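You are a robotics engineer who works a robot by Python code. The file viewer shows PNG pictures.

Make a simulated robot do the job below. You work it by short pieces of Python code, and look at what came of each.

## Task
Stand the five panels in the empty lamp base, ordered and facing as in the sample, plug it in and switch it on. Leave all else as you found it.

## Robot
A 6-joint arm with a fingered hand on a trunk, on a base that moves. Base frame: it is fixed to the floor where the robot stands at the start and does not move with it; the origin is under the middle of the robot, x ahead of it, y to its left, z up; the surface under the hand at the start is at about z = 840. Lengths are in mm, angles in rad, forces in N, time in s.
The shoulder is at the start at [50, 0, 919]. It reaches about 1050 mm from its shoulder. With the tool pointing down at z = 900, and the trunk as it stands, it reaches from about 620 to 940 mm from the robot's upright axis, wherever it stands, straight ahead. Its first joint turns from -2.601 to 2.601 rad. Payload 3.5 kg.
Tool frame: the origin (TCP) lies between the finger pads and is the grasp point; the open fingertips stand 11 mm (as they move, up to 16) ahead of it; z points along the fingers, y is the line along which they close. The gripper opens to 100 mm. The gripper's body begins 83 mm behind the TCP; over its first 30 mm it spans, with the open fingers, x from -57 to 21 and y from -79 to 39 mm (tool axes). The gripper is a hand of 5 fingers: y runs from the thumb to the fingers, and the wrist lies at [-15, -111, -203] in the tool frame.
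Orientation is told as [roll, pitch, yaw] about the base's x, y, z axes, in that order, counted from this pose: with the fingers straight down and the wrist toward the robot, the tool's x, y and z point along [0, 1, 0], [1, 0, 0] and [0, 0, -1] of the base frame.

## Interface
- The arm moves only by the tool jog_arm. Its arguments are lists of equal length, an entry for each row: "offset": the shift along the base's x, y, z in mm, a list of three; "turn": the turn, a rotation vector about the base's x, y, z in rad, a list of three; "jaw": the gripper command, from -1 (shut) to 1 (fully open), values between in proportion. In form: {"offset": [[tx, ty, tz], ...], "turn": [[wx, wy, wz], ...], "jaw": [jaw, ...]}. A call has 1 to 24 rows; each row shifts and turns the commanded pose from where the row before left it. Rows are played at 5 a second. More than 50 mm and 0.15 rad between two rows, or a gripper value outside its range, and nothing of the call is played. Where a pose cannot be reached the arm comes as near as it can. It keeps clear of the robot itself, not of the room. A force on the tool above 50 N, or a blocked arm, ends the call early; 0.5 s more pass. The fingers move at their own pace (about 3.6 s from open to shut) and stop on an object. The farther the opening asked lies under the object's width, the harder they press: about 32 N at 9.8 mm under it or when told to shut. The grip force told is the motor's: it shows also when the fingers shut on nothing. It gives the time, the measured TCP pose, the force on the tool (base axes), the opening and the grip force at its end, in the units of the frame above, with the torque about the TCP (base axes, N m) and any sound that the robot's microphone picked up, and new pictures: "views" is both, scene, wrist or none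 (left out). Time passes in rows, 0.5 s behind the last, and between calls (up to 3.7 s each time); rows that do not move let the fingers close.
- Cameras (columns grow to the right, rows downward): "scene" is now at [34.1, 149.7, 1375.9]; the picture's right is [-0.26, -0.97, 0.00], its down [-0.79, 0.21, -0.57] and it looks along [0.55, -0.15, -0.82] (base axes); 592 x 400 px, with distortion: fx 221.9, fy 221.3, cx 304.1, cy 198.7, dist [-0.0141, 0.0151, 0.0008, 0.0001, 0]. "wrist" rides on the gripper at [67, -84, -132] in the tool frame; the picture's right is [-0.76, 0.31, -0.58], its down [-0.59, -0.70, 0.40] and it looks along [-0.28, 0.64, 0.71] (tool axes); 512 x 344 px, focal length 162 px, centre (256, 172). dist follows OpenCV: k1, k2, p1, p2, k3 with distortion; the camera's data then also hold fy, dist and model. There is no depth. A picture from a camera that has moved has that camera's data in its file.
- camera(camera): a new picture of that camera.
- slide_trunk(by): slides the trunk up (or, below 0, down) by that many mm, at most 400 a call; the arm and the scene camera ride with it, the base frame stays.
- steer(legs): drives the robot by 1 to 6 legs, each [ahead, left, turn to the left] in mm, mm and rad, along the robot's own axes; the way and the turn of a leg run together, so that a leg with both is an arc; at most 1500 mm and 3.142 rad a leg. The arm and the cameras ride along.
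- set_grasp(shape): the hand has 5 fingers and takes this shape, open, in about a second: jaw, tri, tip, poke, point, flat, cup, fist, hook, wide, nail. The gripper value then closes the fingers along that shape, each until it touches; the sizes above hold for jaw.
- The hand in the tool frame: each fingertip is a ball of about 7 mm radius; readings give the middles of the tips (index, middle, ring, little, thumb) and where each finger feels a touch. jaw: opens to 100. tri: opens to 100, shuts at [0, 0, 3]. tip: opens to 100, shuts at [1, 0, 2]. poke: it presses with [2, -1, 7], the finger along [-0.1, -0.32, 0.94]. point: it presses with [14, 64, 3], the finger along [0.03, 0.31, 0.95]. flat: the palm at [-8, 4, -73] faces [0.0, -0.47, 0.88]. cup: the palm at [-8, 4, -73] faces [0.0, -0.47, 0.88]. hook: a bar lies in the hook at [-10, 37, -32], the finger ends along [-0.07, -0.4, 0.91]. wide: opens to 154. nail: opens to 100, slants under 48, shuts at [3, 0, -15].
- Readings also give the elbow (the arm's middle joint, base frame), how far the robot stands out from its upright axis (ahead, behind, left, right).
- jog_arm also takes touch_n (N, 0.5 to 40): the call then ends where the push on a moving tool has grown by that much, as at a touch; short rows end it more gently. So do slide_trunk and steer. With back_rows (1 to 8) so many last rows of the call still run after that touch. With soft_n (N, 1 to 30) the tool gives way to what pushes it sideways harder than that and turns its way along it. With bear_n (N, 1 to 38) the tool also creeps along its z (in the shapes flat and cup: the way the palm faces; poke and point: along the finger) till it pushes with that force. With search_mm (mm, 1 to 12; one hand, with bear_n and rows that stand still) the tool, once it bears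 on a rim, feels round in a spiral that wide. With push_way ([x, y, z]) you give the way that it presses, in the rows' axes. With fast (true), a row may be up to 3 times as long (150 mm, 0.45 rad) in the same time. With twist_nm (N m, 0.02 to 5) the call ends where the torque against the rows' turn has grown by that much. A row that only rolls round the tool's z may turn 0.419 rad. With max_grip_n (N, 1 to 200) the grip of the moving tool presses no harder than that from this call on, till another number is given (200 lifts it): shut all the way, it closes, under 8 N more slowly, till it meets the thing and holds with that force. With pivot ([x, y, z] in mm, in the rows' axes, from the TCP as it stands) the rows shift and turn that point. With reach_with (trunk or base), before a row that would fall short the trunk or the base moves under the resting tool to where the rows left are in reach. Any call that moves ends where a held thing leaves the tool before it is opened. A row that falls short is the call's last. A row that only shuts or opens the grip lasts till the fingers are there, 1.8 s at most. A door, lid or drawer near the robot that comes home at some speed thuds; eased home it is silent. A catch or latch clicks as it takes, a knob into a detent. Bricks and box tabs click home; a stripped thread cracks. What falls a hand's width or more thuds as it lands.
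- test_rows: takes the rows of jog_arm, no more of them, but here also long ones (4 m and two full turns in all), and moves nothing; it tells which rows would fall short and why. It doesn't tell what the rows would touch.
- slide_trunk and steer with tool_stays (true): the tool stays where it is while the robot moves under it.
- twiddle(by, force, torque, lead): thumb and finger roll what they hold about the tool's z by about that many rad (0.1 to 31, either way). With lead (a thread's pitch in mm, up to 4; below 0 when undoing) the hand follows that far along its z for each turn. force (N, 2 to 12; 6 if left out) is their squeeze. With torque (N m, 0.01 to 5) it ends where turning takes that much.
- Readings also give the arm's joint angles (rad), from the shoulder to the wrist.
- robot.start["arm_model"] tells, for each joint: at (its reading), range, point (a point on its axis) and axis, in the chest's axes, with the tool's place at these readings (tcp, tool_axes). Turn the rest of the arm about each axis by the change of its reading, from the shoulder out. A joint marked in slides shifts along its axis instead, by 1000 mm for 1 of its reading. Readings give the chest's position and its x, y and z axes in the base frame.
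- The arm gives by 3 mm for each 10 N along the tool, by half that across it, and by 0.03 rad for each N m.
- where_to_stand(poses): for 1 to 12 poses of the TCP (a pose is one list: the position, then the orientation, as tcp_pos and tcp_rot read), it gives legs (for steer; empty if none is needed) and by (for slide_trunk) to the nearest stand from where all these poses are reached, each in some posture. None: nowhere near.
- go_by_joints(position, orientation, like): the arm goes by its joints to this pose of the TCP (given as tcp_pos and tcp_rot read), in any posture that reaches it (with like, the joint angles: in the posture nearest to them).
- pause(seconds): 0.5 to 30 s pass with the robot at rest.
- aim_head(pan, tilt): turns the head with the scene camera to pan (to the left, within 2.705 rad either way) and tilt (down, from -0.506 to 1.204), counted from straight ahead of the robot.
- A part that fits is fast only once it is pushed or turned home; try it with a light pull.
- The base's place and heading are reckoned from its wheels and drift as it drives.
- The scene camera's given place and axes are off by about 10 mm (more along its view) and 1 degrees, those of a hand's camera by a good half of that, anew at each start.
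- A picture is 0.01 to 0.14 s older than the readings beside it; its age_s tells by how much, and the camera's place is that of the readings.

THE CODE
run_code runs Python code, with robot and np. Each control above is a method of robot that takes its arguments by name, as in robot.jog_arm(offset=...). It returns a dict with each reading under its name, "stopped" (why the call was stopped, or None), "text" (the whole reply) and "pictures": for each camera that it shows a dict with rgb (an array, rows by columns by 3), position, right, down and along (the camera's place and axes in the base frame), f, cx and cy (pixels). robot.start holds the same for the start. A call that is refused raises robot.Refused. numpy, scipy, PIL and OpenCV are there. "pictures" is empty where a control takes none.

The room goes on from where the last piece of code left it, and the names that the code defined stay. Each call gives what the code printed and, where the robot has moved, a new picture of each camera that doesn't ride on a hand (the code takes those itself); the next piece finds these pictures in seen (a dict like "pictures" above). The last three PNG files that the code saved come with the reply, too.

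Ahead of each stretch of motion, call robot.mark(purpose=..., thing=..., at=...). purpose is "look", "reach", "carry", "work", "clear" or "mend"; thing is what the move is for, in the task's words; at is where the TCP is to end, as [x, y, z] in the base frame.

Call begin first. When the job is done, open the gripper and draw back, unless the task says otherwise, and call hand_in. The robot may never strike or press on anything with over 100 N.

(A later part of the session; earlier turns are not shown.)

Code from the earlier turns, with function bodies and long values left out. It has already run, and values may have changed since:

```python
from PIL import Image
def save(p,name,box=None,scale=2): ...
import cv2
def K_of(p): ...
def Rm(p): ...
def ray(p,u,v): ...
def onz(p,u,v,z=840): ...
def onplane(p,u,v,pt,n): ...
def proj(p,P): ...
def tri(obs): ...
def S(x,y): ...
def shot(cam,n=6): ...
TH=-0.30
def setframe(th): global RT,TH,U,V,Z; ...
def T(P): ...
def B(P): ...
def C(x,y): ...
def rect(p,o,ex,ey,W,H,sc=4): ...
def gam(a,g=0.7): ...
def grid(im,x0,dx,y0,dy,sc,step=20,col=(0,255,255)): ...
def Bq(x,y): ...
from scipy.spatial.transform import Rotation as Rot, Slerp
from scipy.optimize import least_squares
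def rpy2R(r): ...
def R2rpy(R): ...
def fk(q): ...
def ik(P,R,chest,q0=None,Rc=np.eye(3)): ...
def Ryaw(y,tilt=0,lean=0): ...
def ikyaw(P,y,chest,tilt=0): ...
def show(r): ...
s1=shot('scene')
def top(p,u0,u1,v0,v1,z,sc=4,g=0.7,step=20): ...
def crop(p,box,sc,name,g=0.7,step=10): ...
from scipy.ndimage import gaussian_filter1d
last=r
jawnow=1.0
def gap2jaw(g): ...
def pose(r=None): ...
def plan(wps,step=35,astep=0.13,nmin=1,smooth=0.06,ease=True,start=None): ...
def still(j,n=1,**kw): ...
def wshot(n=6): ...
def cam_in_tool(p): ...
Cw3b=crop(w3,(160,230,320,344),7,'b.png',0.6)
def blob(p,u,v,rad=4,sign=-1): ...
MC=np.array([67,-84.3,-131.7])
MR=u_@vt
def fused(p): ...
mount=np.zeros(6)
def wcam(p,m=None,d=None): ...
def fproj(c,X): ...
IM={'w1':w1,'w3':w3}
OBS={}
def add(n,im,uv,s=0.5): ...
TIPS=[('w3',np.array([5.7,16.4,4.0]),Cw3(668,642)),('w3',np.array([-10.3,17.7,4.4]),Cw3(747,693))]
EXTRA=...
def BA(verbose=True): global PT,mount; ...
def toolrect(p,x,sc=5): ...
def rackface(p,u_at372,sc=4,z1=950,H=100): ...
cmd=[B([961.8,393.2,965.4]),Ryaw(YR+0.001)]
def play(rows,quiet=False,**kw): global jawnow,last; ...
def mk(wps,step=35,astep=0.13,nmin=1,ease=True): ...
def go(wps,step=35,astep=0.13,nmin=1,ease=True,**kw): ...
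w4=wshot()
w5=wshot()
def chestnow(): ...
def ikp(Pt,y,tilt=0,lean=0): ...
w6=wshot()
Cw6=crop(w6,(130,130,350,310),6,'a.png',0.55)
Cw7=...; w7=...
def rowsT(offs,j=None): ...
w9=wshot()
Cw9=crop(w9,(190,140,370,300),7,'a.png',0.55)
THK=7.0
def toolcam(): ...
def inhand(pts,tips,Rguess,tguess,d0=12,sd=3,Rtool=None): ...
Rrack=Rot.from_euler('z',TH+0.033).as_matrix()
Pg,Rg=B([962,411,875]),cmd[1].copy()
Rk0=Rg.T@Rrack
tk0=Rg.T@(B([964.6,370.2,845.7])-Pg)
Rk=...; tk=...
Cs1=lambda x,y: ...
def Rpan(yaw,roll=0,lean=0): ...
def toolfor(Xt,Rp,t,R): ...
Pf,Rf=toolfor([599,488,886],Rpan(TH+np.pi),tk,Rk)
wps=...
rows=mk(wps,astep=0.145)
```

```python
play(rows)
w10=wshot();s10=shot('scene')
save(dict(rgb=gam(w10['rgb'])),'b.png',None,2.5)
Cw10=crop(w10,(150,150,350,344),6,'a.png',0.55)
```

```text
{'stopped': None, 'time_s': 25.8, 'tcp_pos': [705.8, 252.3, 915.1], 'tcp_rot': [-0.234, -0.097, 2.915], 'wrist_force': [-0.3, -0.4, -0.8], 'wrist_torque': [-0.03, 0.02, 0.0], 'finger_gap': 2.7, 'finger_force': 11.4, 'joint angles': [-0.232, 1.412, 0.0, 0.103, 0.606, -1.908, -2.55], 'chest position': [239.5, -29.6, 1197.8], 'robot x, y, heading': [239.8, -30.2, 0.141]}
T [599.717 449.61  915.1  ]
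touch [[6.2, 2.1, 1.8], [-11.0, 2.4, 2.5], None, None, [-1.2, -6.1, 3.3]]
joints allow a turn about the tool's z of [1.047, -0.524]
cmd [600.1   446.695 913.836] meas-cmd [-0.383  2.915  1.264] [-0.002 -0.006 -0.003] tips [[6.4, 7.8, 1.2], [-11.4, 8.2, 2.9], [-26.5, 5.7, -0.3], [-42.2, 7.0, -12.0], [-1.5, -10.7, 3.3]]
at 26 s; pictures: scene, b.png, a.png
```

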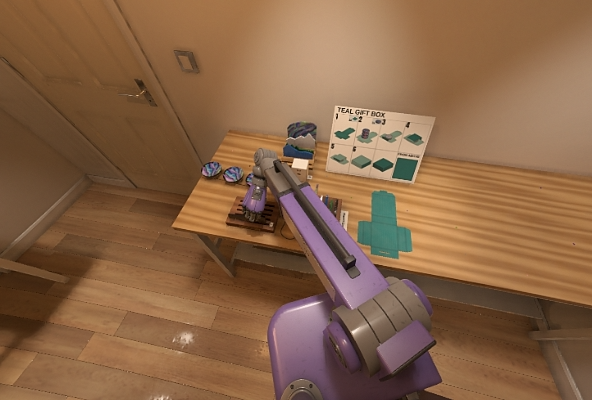

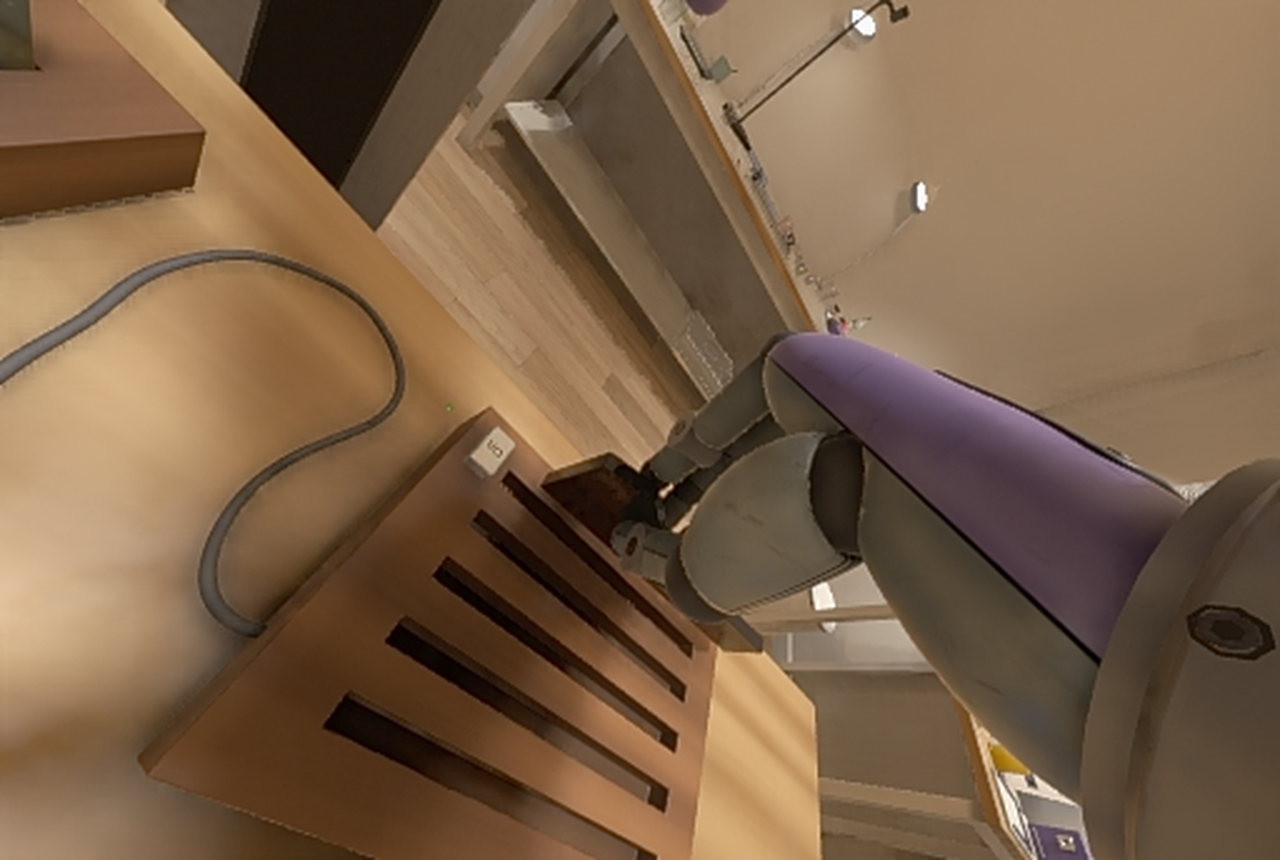

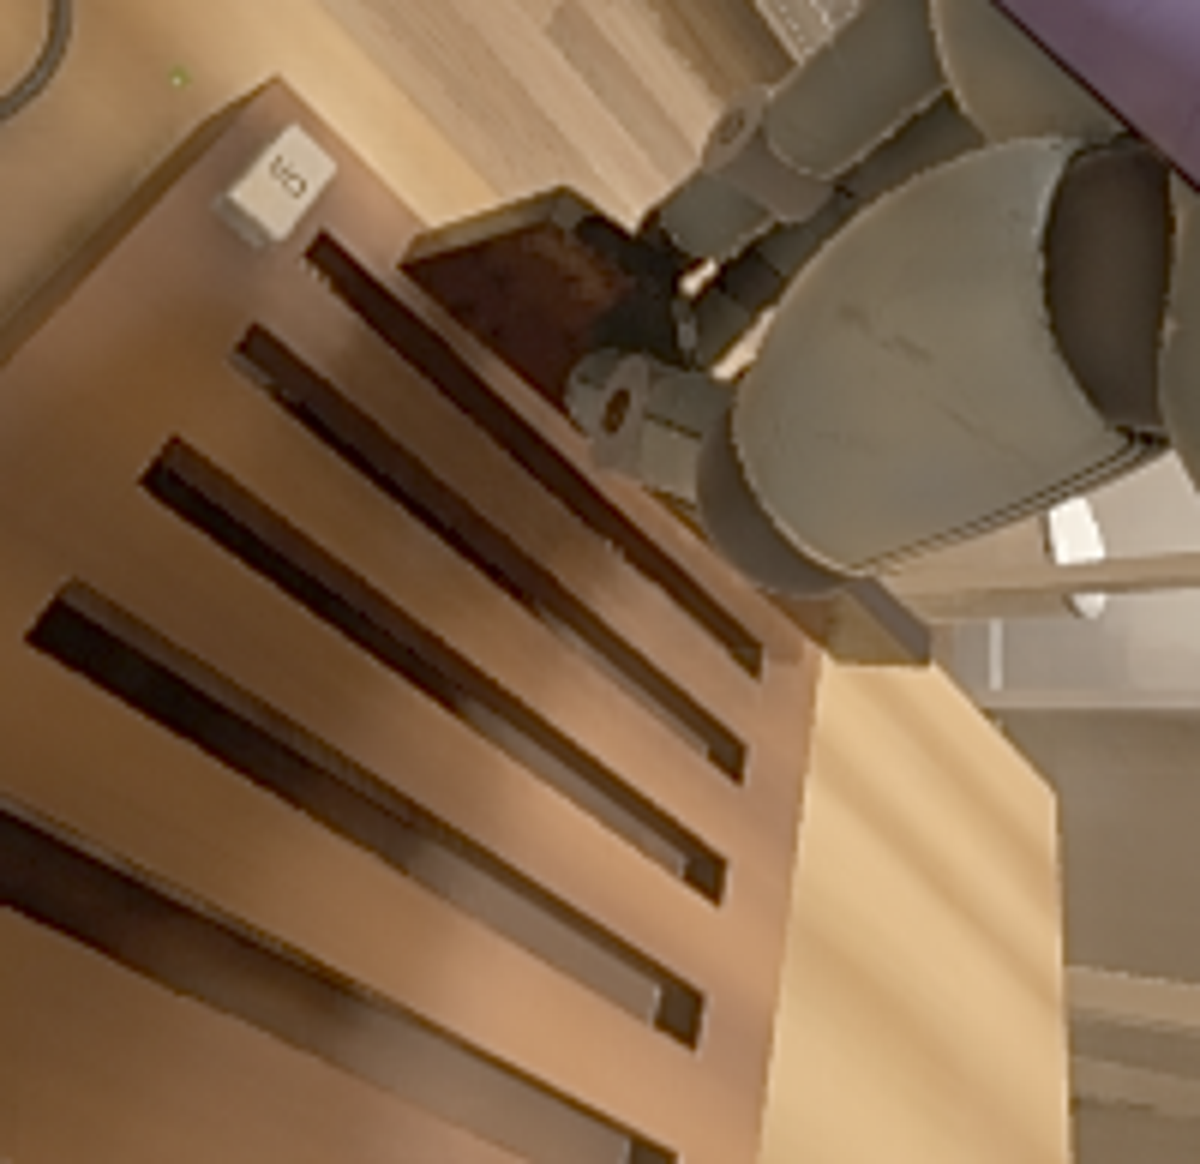

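```python
from scipy.ndimage import map_coordinates
def edgepts(p,cam,A,Bp,ts,rng=2.0,minc=8):
    """sub-pixel edge points along the projected segment A-B"""
    img=np.asarray(p['rgb'],float);out=[]
    a,b=fproj(cam,np.array([A,Bp]));d=(b-a)/np.linalg.norm(b-a);n=np.array([-d[1],d[0]]);ss=np.arange(-rng-1,rng+1.01,.1)
    for t in ts:
        c=fproj(cam,A+(Bp-A)*t)[0]
        if not(4<c[0]<507 and 4<c[1]<339): continue
        G=c[None,None]+ss[:,None,None]*n+np.array([-1,-.5,0,.5,1])[None,:,None]*d
        prof=np.stack([map_coordinates(img[...,k],[G[...,1],G[...,0]],order=1).mean(1) for k in range(3)],1)
        g=np.linalg.norm(gaussian_filter1d(prof,4,axis=0,order=1),axis=1)*10;i=10+np.argmax(g[10:-10])
        if g[i]>minc and 10<i<len(g)-11: out.append(c+ss[i]*n)
    return np.array(out).reshape(-1,2)
def linedist(cam,A,Bp,pts):
    a,b=fproj(cam,np.array([A,Bp]));d=(b-a)/np.linalg.norm(b-a);return (pts-a)@np.array([-d[1],d[0]])
def lampsegs(L,W,hu=66,hv=100):
    S=[]
    for i in range(5):
        u=(i-2)*22
        S+=[((u-W/2,-L/2,0),(u-W/2,L/2,0),'l',i),((u+W/2,-L/2,0),(u+W/2,L/2,0),'l',i),((u-W/2,-L/2,0),(u+W/2,-L/2,0),'s',i),((u-W/2,L/2,0),(u+W/2,L/2,0),'s',i)]
    S+=[((-hu,hv,0),(hu,hv,0),'l',5),((-hu,-hv,0),(hu,-hv,0),'l',6),((hu,-hv,0),(hu,hv,0),'l',7),((-hu,-hv,0),(-hu,-hv+30,0),'l',8)]
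    return S
def fitlamp(p,t,R,dims,use=range(9),free=True,it=3,rng=2.0,draw=None):
    cam=wcam(p)
    for k in range(it):
        S=lampsegs(*dims)
        E=[edgepts(p,cam,t+R@a,t+R@b,np.linspace(.04,.96,24) if ty=='l' else [.3,.4,.5,.6,.7],rng if k==0 else 1.2) if i in use else np.zeros((0,2)) for a,b,ty,i in S]
        def f(x):
            Rr=Rot.from_rotvec(x[3:6]).as_matrix()@R
            return np.concatenate([linedist(cam,x[:3]+Rr@a,x[:3]+Rr@b,e)/.3 for (a,b,ty,i),e in zip(lampsegs(*x[6:]),E)]+[(x[6:]-dims)/(3 if free else .01)])
        r=least_squares(f,np.r_[t,0,0,0,dims],loss='cauchy',x_scale='jac');x=r.x;t=x[:3];R=Rot.from_rotvec(x[3:6]).as_matrix()@R;dims=x[6:]
    print('lamp',T(t),'rot',Rot.from_matrix(RT@R).as_rotvec()*1000,'dims',dims,'n',len(r.fun),'med px',np.median(abs(r.fun))*.3)
    return t,R,dims
c=wcam(w10)
man=[((0,-1,-1),(324,229)),((0,1,-1),(303,258)),((0,-1,1),(763,649)),((0,1,1),(760,680)),((1,-1,-1),(254,322)),((1,-1,1),(747,748)),((1,1,1),(742,786)),((2,-1,-1),(174,435)),((2,1,-1),(139,484)),((2,-1,1),(727,864)),((2,1,1),(722,908)),((3,-1,-1),(70,576)),((3,1,-1),(25,637)),((3,-1,1),(706,1001)),((3,1,1),(697,1052))]
def f(x):
    R=Rot.from_rotvec(x[3:6]).as_matrix()@RT.T
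    return np.concatenate([fproj(c,x[:3]+R@[(i-2)*22+a*x[7]/2,b*x[6]/2,0])[0]-Cw10(*q) for (i,a,b),q in man])
x=least_squares(f,np.r_[B([643,488,864]),0,0,0,152,8]).x;print(T(x[:3]),x[3:])
tl,Rl,dims=fitlamp(w10,x[:3],Rot.from_rotvec(x[3:6]).as_matrix()@RT.T,np.array([x[6],x[7],66,100]))
tk,Rk=inhand([((-1,75,None),Cw10(399,267)),((-1,75,27),Cw10(553,214)),((1,75,27),Cw10(565,184)),((1,75,None),Cw10(414,238)),((-1,-75,None),Cw10(837,663)),((-1,-75,12),Cw10(930,665)),((1,-75,12),Cw10(931,628))],last['fingertips'],Rk,tk,10,.5)
```

```text
[645.127 481.706 871.34 ] [ -0.001  -0.015  -0.    148.765   7.66 ]
lamp [644.727 482.556 870.292] rot [  2.449 -12.619   1.334] dims [150.183   8.837  65.986  99.065] n 347 med px 0.09755051356972243
res [-1.1  0.6 -0.3  0.7  1.1 -0.9  0.  -0.3  1.5 -0.8 -0.8 -0.5 -0.4  1.5
 -0.8  0.2] depth 10.1116709167671 sd [0.425 0.468 0.869 0.012 0.005 0.005 0.392]
turn from guess (panel axes) [ 0.011 -0.045  0.062] shift [ 2.066 -0.121  0.053] TCP in panel [ 0.636 41.803 27.389]
at 26 s; pictures: none, as the robot has not moved
```

```python
Ca=crop(w10,(0,0,120,110),8,'a.png',0.6)
Cb=crop(w10,(40,220,170,344),8,'b.png',0.6)
Cc=crop(w9,(100,110,300,340),5,'c.png',0.6)
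for p in (w4,w5,w6,w7,w9): print(fproj(wcam(p),PT['T_speck']))
```

```text
[[ 10.216 137.318]]
[[ -1.815 126.217]]
[[-64.619  60.084]]
[[-68.644  40.257]]
[[ -7.111 144.431]]
at 26 s; pictures: a.png, b.png, c.png
```

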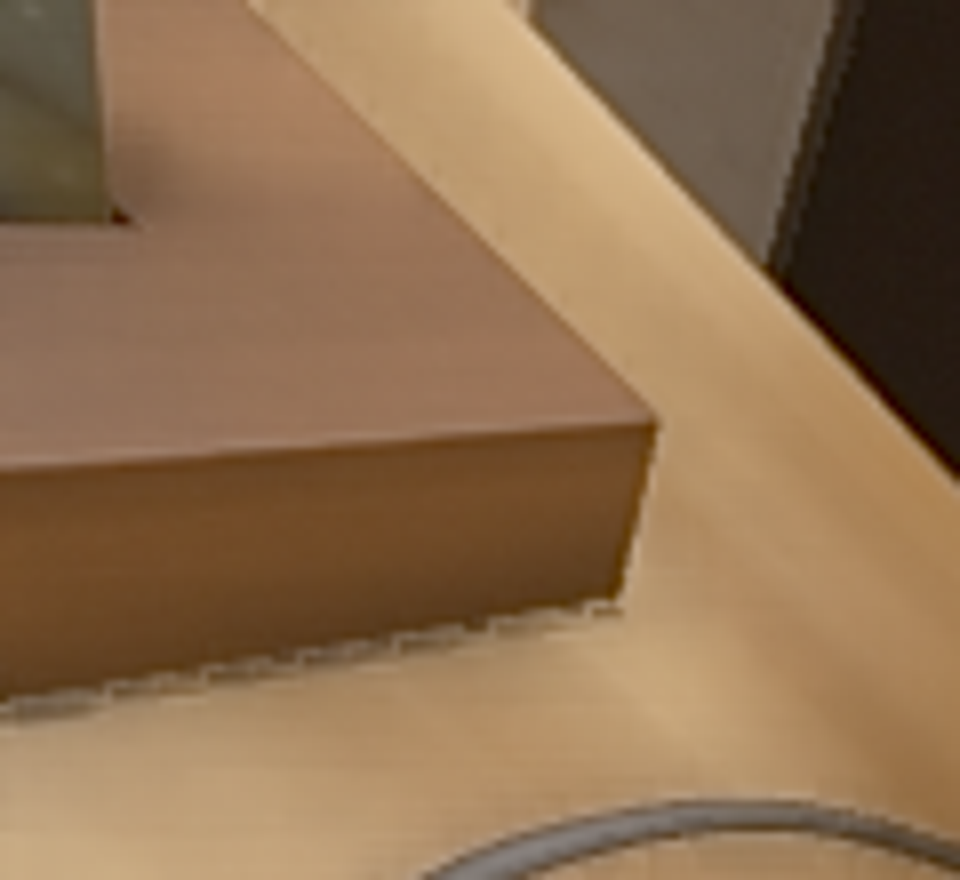

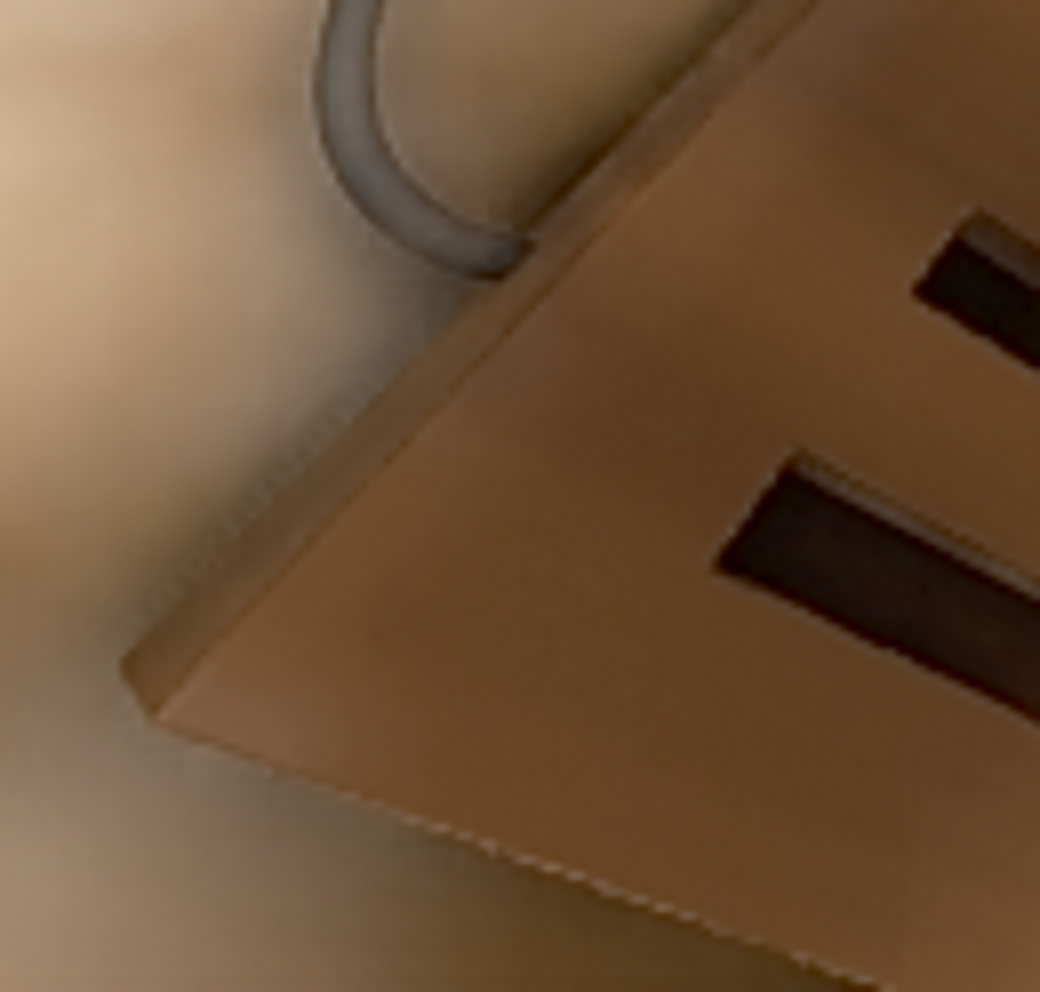

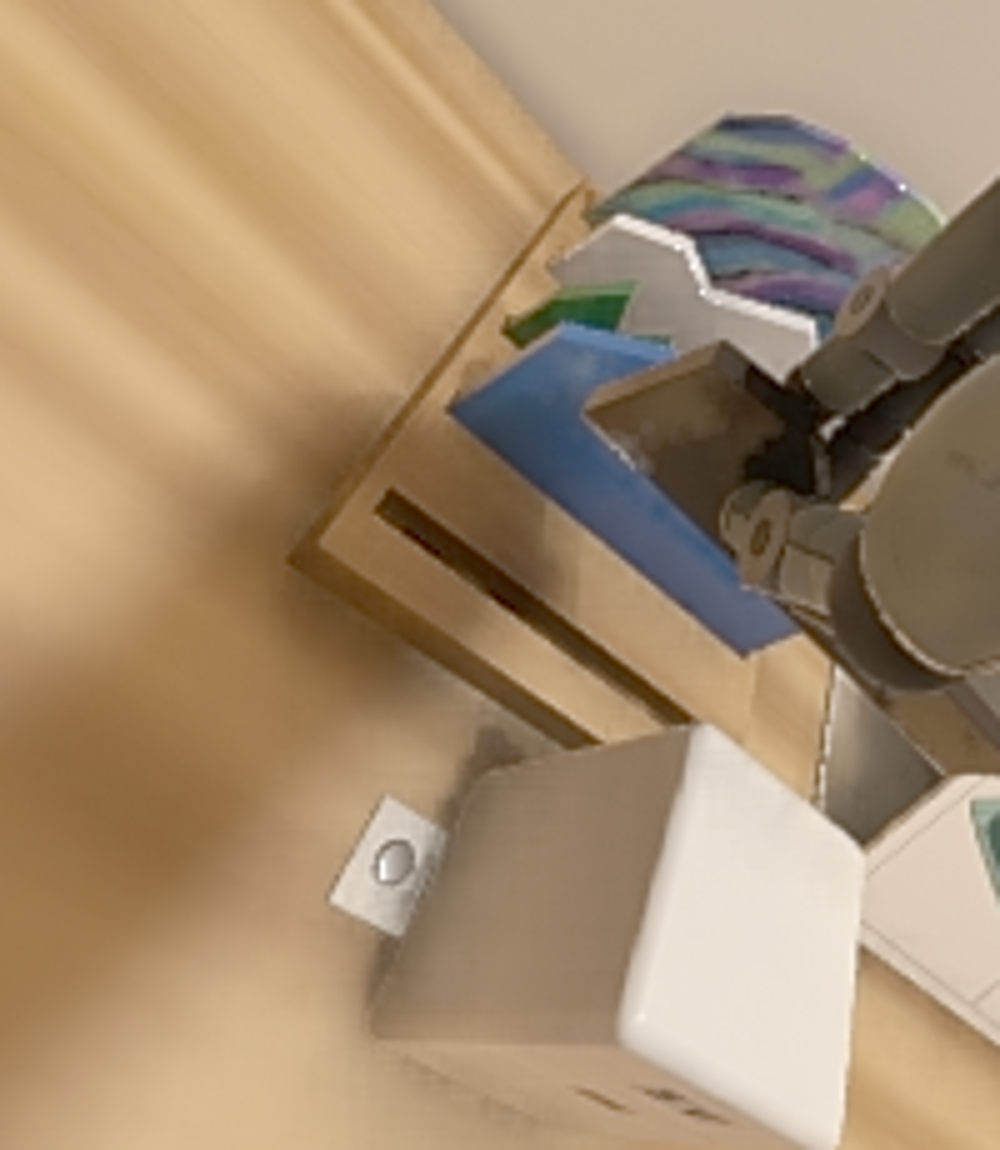

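```python
IM.update(w7=w7,w9=w9,w6=w6,w10=w10)
for n,b in dict(rack_fl=(481,413),k_lb=(558,373),k_lt=(675,314),g_t1=(896,55),tab_bl=(595,855),tab_fl=(539,1045)).items(): add(n,'w7',Cw7(*b))
for n,b in dict(rack_fl=(431,436),k_lb=(507,393),k_lt=(619,338),g_t1=(846,81),tab_bl=(540,857),tab_fl=(478,1041),w_v1=(905,116)).items(): add(n,'w6',Cw6(*b))
for n,b in dict(rack_fl=(319,544),b_lb=(449,409),g_t1=(632,293),tab_bl=(386,796),tab_fl=(329,898),w_v1=(703,299),w_lt=(613,225),w_p1=(685,251),a_lt=(726,116)).items(): add(n,'w9',Cc(*b))
add('tab_fl','w3',Cw3b(124,347))
add('T_speck','w4',blob(w4,10.2,137.3,9),.25)
NORM={'w10':Rm(wcam(w10))@Rl[:,2]}
import inspect
def BA(verbose=True):
    global mount,PT
    ims=list(IM);names=[n for n in OBS if len(OBS[n])>1]
    X0=[tri([(wcam(IM[i]),*o[0]) for i,o in OBS[n].items()])[0] for n in names]
    x0=np.r_[mount,np.zeros(6*len(ims)),np.ravel(X0)]
    def f(x):
        m=x[:6];D=x[6:6+6*len(ims)].reshape(-1,6);X=dict(zip(names,x[6+6*len(ims):].reshape(-1,3)))
        cs={i:wcam(IM[i],m,d) for i,d in zip(ims,D)}
        res=[m[:3]/3.5,m[3:]/.007,(D[:,:3]/.6).ravel(),(D[:,3:]/.001).ravel()]
        for n in names:
            for i,(uv,s) in OBS[n].items(): res.append((fproj(cs[i],X[n])[0]-uv)/(s*.7))
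        for i,t,uv in TIPS: res.append((fproj(cs[i],cs[i]['P']+cs[i]['R']@t)[0]-uv)/1.0)
        for i,n in NORM.items(): res.append((Rm(cs[i]).T@n)[:2]/.003)
        for e in EXTRA: res.append(np.array(e(X)))
        return np.concatenate(res)
    r=least_squares(f,x0,x_scale='jac',loss='soft_l1',f_scale=2);x=r.x;mount=x[:6]
    for i,d in zip(ims,x[6:6+6*len(ims)].reshape(-1,6)): IM[i]['d']=d
    PT=dict(zip(names,x[6+6*len(ims):].reshape(-1,3)))
    sd=np.sqrt(np.diag(np.linalg.inv(r.jac.T@r.jac)))
    print('mount',mount[:3],mount[3:]*1000,'sd',sd[:3],sd[3:6]*1000,'cost',2*r.cost,len(r.fun)-len(x))
    if verbose:
        for n,s_ in zip(names,sd[6+6*len(ims):].reshape(-1,3)): print(n,T(PT[n]).round(1),s_.round(1),[round(float(np.linalg.norm(fproj(wcam(IM[i]),PT[n])[0]-o[0])),1) for i,o in OBS[n].items()])
BA()
tl,Rl,dims=fitlamp(w10,tl,Rl,dims)
c=wcam(w10)
for bot,tp in [(Ca(619,598),Ca(658,422)),(Cb(119,668),Cb(153,719))]:
    X=onz(c,*bot,840.3);zs=np.arange(855,880,.1);e=np.linalg.norm(fproj(c,np.c_[zs*0+X[0],zs*0+X[1],zs])-tp,axis=1);print(T(X),zs[e.argmin()],e.min())
```

```text
mount [ 2.076 -0.139  0.233] [-5.195 -9.521 -1.687] sd [1.22 1.46 1.64] [3.794 2.499 3.079] cost 60.493273645871675 94
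rack_fl [941.8 453.  858. ] [1.2 1.3 1.2] [0.6, 0.3, 0.4, 0.4, 0.1, 0.2]
k_lb [958.3 445.8 858.6] [1.2 1.3 1.1] [0.5, 0.1, 0.3, 0.3, 0.1]
k_lt [958.3 445.2 884.3] [1.2 1.3 1.2] [0.4, 0.3, 0.5, 0.3, 0.1]
k_rb [963.3 295.7 858.2] [1.3 1.2 1.3] [0.2, 0.3]
b_lb [998.3 446.9 858.5] [1.2 1.3 1.2] [0.2, 0.2, 0.2, 0.4]
b_lt [998.9 446.8 905.6] [1.2 1.3 1.4] [0.1, 0.2, 0.2]
b_pk [999.3 420.  929.2] [1.2 1.2 1.4] [0.1, 0.1]
g_t1 [1039.2  436.1  911.1] [1.1 1.2 1.2] [0.2, 0.1, 0.1, 0.1, 0.2, 0.1]
g_t2 [1039.6  412.1  905.3] [1.3 1.2 1.6] [0.2, 0.2]
g_t3 [1039.6  388.7  899.5] [1.3 1.2 1.6] [0.1, 0.0]
w_lt [1077.8  450.2  896.2] [1.3 1.3 1.4] [0.3, 0.1, 0.1, 0.1]
w_p1 [1079.1  427.1  912.5] [1.3 1.3 1.4] [0.5, 0.1, 0.5, 0.2]
w_v1 [1079.8  405.5  904. ] [1.2 1.2 1.3] [0.3, 0.7, 0.4, 0.4, 0.6]
a_lt [1118.9  452.3  940.3] [1.6 1.4 1.6] [1.1, 0.4, 0.3]
card [951.  222.8 846.3] [1.5 1.3 1.6] [0.0, 0.0]
T_speck [915.  600.4 841.6] [1.5 1.9 1.5] [0.2, 0.0, 0.1]
T_blue [924.5 213.1 841.1] [1.5 1.3 1.5] [0.2, 0.2]
sock_bl [924.9 373.4 926.9] [1.5 1.5 2.3] [0.3, 0.2]
sock_br [925.6 305.5 928. ] [1.5 1.7 2.2] [0.1, 0.1]
sock_fl [868.7 372.6 926.5] [1.5 1.5 2. ] [0.1, 0.1]
tab_bl [909.  395.8 842.7] [1.2 1.4 1.4] [0.5, 0.3, 0.3, 0.1, 0.3]
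tab_fl [885.4 396.2 843.4] [1.3 1.5 1.4] [0.1, 0.1, 0.1, 0.2]
lamp [645.711 481.498 870.91 ] rot [ 3.778 -6.519  1.202] dims [150.118   8.838  65.997  99.039] n 348 med px 0.1000419208985926
[582.263 258.425 840.3  ] 867.5000000000028 0.3513437339513606
[711.766 383.29  840.3  ] 867.6000000000029 0.1377807646509646
at 26 s; pictures: none, as the robot has not moved
```

```python
SP=22.4
def lampsegs(L,W,hu=66,hv=100):
    S=[]
    for i in range(5):
        u=(i-2)*SP
        S+=[((u-W/2,-L/2,0),(u-W/2,L/2,0),'l',i),((u+W/2,-L/2,0),(u+W/2,L/2,0),'l',i),((u-W/2,-L/2,0),(u+W/2,-L/2,0),'s',i),((u-W/2,L/2,0),(u+W/2,L/2,0),'s',i)]
    S+=[((-hu,hv,0),(hu,hv,0),'l',5),((-hu,-hv,0),(hu,-hv,0),'l',6),((hu,-hv,0),(hu,hv,0),'l',7),((-hu,-hv,0),(-hu,-hv+30,0),'l',8)]
    return S
tl,Rl,dims=fitlamp(w10,c['position']+(tl-c['position'])*SP/22,Rl,dims*SP/22)
tk,Rk=inhand([((-1,75,None),Cw10(399,267)),((-1,75,26.3),Cw10(553,214)),((1,75,26.3),Cw10(565,184)),((1,75,None),Cw10(414,238)),((-1,-75,None),Cw10(837,663)),((-1,-75,12),Cw10(930,665)),((1,-75,12),Cw10(931,628))],last['fingertips'],Rk,tk,10,1)
def relpose(p,slot,flip,t,R):
    c=wcam(p);X=c['P']+c['R']@t;Rp=c['R']@R
    d=Rl.T@(X-tl)-[(slot-2)*SP,0,0];a=Rot.from_matrix(Rl.T@Rp@Rpan(np.pi*flip).T).as_rotvec()
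    print('panel rel slot: d',d,'ang',a);return d,a
def target(p,slot,flip,t,R,h,du=0,dv=0,lean=0):
    c=wcam(p);Rt=Rl@Rot.from_euler('y',lean).as_matrix()@Rpan(np.pi*flip)@R.T;P=tl+Rl@[(slot-2)*SP+du,dv,h]-Rt@t
    return cmd[0]+P-c['P'],Rt@c['R'].T@cmd[1]
relpose(w10,0,1,tk,Rk)
P,R=target(w10,0,1,tk,Rk,4.5);print(T(P),R2rpy(R))
go([(P,R,None)],step=8,astep=.04)
w11=wshot()
Cw11=crop(w11,(180,160,320,290),9,'a.png',0.5)
```

```text
lamp [644.691 483.745 868.235] rot [ 3.539 -6.298  1.34 ] dims [152.903   9.     67.184 100.861] n 347 med px 0.09865527368127781
res [-0.7  0.6 -0.5  0.5  0.8 -0.9  0.3 -0.1  0.9 -0.6 -0.6 -0.7 -0.3  1.4
 -0.2  0.6] depth 10.639963560468248 sd [0.435 0.514 0.988 0.013 0.005 0.005 0.533]
turn from guess (panel axes) [-0.003  0.002 -0.003] shift [-0.576  0.511  0.137] TCP in panel [ 1.021 41.228 27.358]
panel rel slot: d [-2.337  6.647 18.919] ang [-0.012  0.044  0.055]
[599.062 439.736 898.935] [-0.245 -0.058  2.863]
{'stopped': None, 'time_s': 27.1, 'tcp_pos': [703.4, 242.5, 898.4], 'tcp_rot': [-0.242, -0.059, 2.867], 'wrist_force': [0.4, -0.2, -0.9], 'wrist_torque': [-0.04, 0.02, -0.03], 'finger_gap': 3.6, 'finger_force': 11.5, 'joint angles': [-0.218, 1.386, 0.0, 0.089, 0.595, -1.834, -2.553], 'chest position': [239.5, -29.6, 1197.8], 'robot x, y, heading': [239.8, -30.2, 0.141]}
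T [600.32  439.538 898.4  ]
touch [[6.7, 3.0, 2.5], [-10.7, 3.2, 2.6], None, None, [-1.7, -4.4, 2.8]]
joints allow a turn about the tool's z of [1.047, -0.524]
cmd [599.062 439.736 898.935] meas-cmd [ 1.258 -0.198 -0.535] [-0.002  0.001  0.004] tips [[6.4, 7.8, 1.2], [-11.4, 8.2, 2.9], [-26.5, 5.7, -0.3], [-42.2, 7.0, -12.0], [-1.5, -10.7, 3.3]]
at 27 s; pictures: scene, a.png
```

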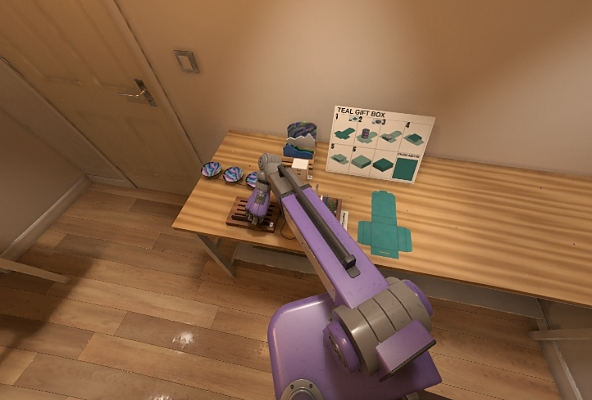

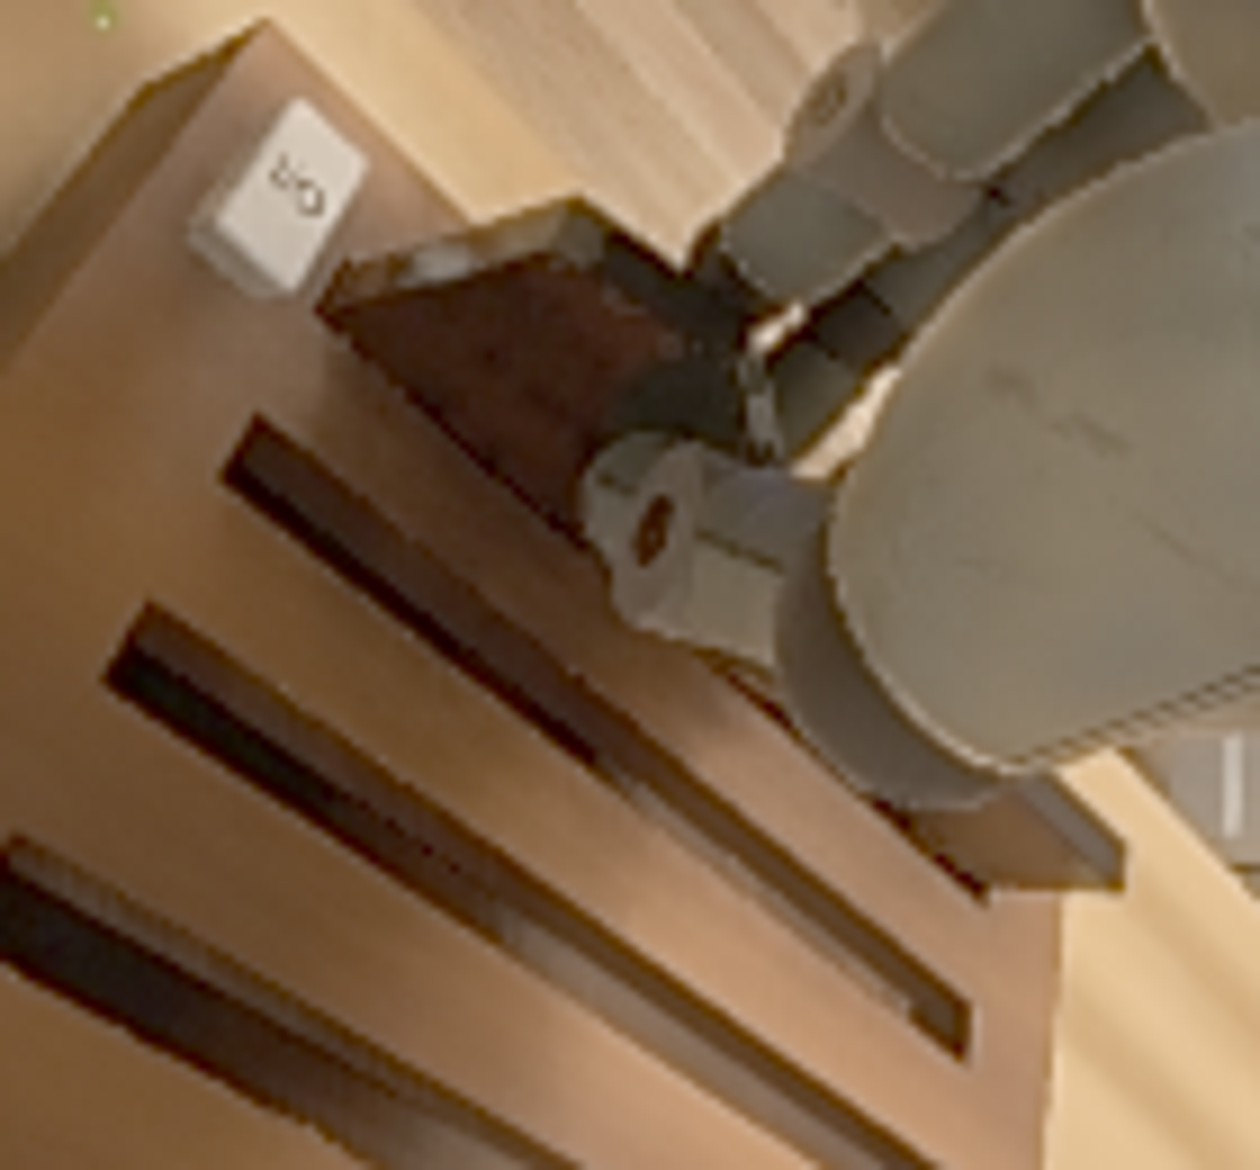

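```python
tl10,Rl10=tl.copy(),Rl.copy()
tl,Rl,_=fitlamp(w11,tl,Rl,dims,use=[1,2,3,4,5,6,7,8],free=False,rng=2.5)
tk1,Rk1=inhand([((-1,75,None),Cw11(328,308)),((-1,75,26.3),Cw11(561,245)),((1,75,26.3),Cw11(579,196)),((1,75,None),Cw11(350,264)),((-1,-75,None),Cw11(987,887)),((-1,-75,12),Cw11(1123,890)),((1,-75,12),Cw11(1127,838))],last['fingertips'],Rk,tk,10.6,.5)
relpose(w11,0,1,tk1,Rk1)
def zoom(p,box,sc,g=.5,lo=None):
    a=np.asarray(p['rgb'],float)[box[1]:box[3],box[0]:box[2]];a=(a-a.min())/(a.max()-a.min())*255
    return np.array(Image.fromarray(gam(a,g)).resize((a.shape[1]*sc,a.shape[0]*sc),Image.BICUBIC))
Image.fromarray(np.vstack([np.hstack([zoom(p,(208,175,258,215),14),zoom(p,(265,235,315,275),14)]) for p in (w10,w11)])).save('a.png')
```

```text
lamp [644.781 482.217 869.361] rot [ 4.013 -6.533  1.088] dims [152.903   9.004  67.185 100.861] n 279 med px 0.09871101698910555
res [-0.3  1.2 -0.9 -0.2  0.7 -1.2  1.   0.2  0.3 -1.4 -0.3  0.1 -0.3  1.2
  0.5  0.4] depth 10.793764194346354 sd [0.448 0.491 0.904 0.011 0.005 0.005 0.395]
turn from guess (panel axes) [ 0.007 -0.039  0.022] shift [1.334 0.321 0.257] TCP in panel [ 1.641 41.084 26.784]
panel rel slot: d [-0.356 -1.621  2.758] ang [-0.009  0.045  0.027]
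at 27 s; pictures: a.png
```

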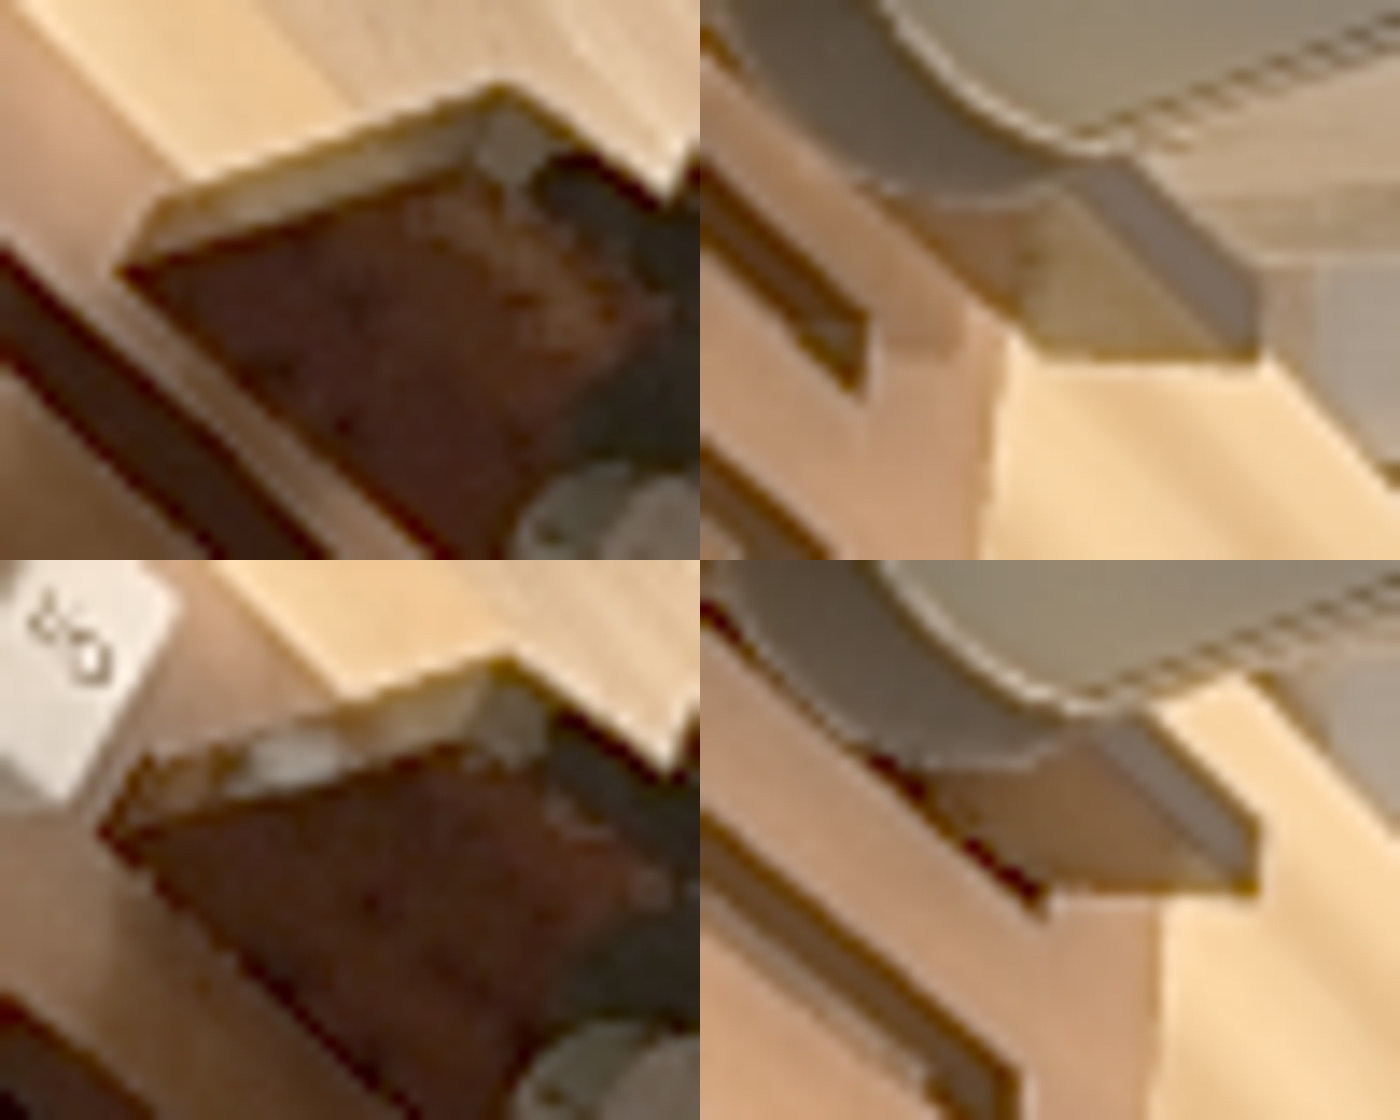

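```python
tk,Rk=tk1,Rk1
def cat(*rs): return {k:sum([r[k] for r in rs],[]) for k in rs[0]}
P,R=target(w11,0,1,tk,Rk,1.5)
rows=cat(mk([(P,R,None)],step=5,astep=.04,ease=False),rowsT([(0,0,-1.5),(0,0,-2.5),(0,0,-3),(0,0,-2)]))
play(rows,touch_n=3)
w12=wshot()
Cw12=crop(w12,(180,160,320,290),9,'a.png',0.5)
```

```text
{'stopped': "stopped in row 5: the force on the tool changed by as much as was asked; the commanded pose now lies on the row's line, as far along as the tool got", 'time_s': 28.6, 'tcp_pos': [701.1, 246.2, 898.1], 'tcp_rot': [-0.247, -0.011, 2.833], 'wrist_force': [-0.4, 0.8, -0.5], 'wrist_torque': [-0.03, -0.02, -0.02], 'finger_gap': 3.1, 'finger_force': 13.4, 'joint angles': [-0.227, 1.388, 0.0, 0.077, 0.581, -1.777, -2.536], 'chest position': [239.5, -29.6, 1197.8], 'robot x, y, heading': [239.8, -30.2, 0.141]}
T [597.029 442.393 898.1  ]
touch [[6.0, 3.5, 1.7], [-10.8, 3.9, 2.5], None, None, [0.6, -5.5, 3.0]]
joints allow a turn about the tool's z of [0.873, -0.524]
stopped in row 5 the force on the tool changed by as much as was asked; the commanded pose now lies on the row's line, as far along as the tool got
cmd [597.029 442.393 898.1  ] meas-cmd [0. 0. 0.] [0. 0. 0.] tips [[6.4, 7.8, 1.2], [-11.4, 8.2, 2.9], [-26.5, 5.7, -0.3], [-42.2, 7.0, -12.0], [0.3, -10.2, 3.2]]
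at 29 s; pictures: scene, a.png
```

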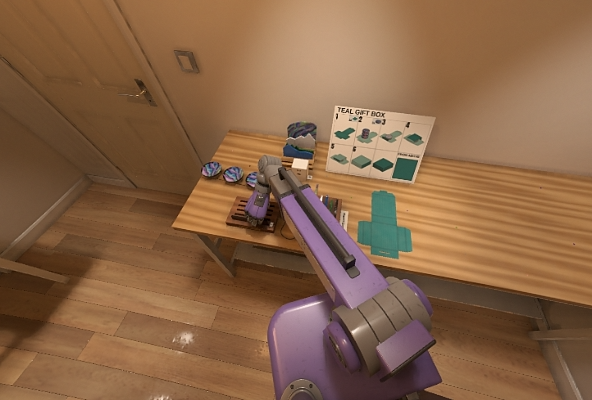

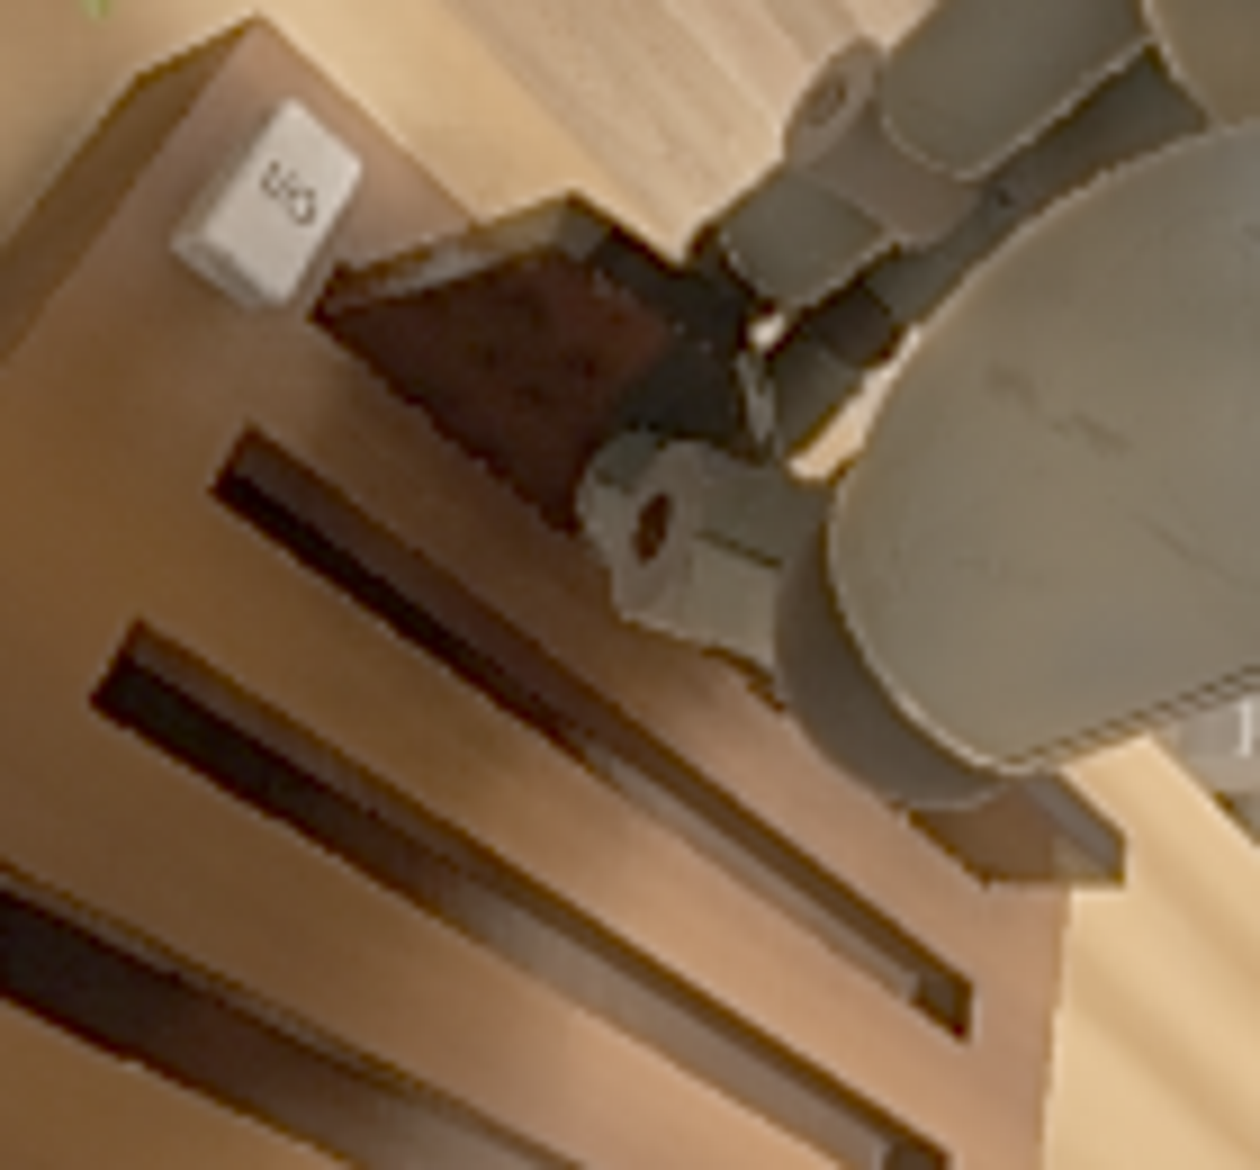

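```python
tl11=tl.copy()
tl,Rl,_=fitlamp(w12,tl,Rl,dims,use=[1,2,3,4,5,6,7,8],free=False,rng=2.5)
def slotov(p,slot,box,sc,g=.5):
    im=np.ascontiguousarray(zoom(p,box,sc,g));c=wcam(p)
    Q=[tl+Rl@[(slot-2)*SP+a*dims[1]/2,b*dims[0]/2,0] for a,b in [(-1,-1),(1,-1),(1,1),(-1,1)]]
    uv=((fproj(c,np.array(Q))+.5-box[:2])*sc).round().astype(np.int32);cv2.polylines(im,[uv],True,(0,255,0),1);return im
Image.fromarray(np.vstack([np.hstack([zoom(w12,(208,175,258,215),14),zoom(w12,(265,235,315,275),14)]),np.hstack([slotov(w12,0,(208,175,258,215),14),slotov(w12,0,(265,235,315,275),14)])])).save('a.png')
tk1,Rk1=inhand([((-1,75,None),Cw12(328,312)),((-1,75,26.3),Cw12(555,243)),((1,75,26.3),Cw12(573,193)),((-1,-75,None),Cw12(987,884)),((-1,-75,12),Cw12(1123,886)),((1,-75,12),Cw12(1126,835))],last['fingertips'],Rk,tk,10.7,.5)
relpose(w12,0,1,tk1,Rk1)
```

```text
lamp [644.546 483.522 869.558] rot [ 3.658 -6.512  1.831] dims [152.902   9.003  67.183 100.863] n 288 med px 0.0992069808966982
res [-0.5  0.6 -0.5 -0.   0.9 -0.5  0.7 -1.1 -0.4  0.1 -0.2  1.  -0.4 -0. ] depth 10.686808974230086 sd [0.505 0.53  0.934 0.014 0.005 0.006 0.4  ]
turn from guess (panel axes) [-0.007  0.01  -0.   ] shift [ 0.559 -0.709 -0.847] TCP in panel [ 0.8   41.586 27.95 ]
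panel rel slot: d [-0.769  0.455  0.217] ang [ 0.004 -0.013 -0.006]
at 29 s; pictures: a.png
```

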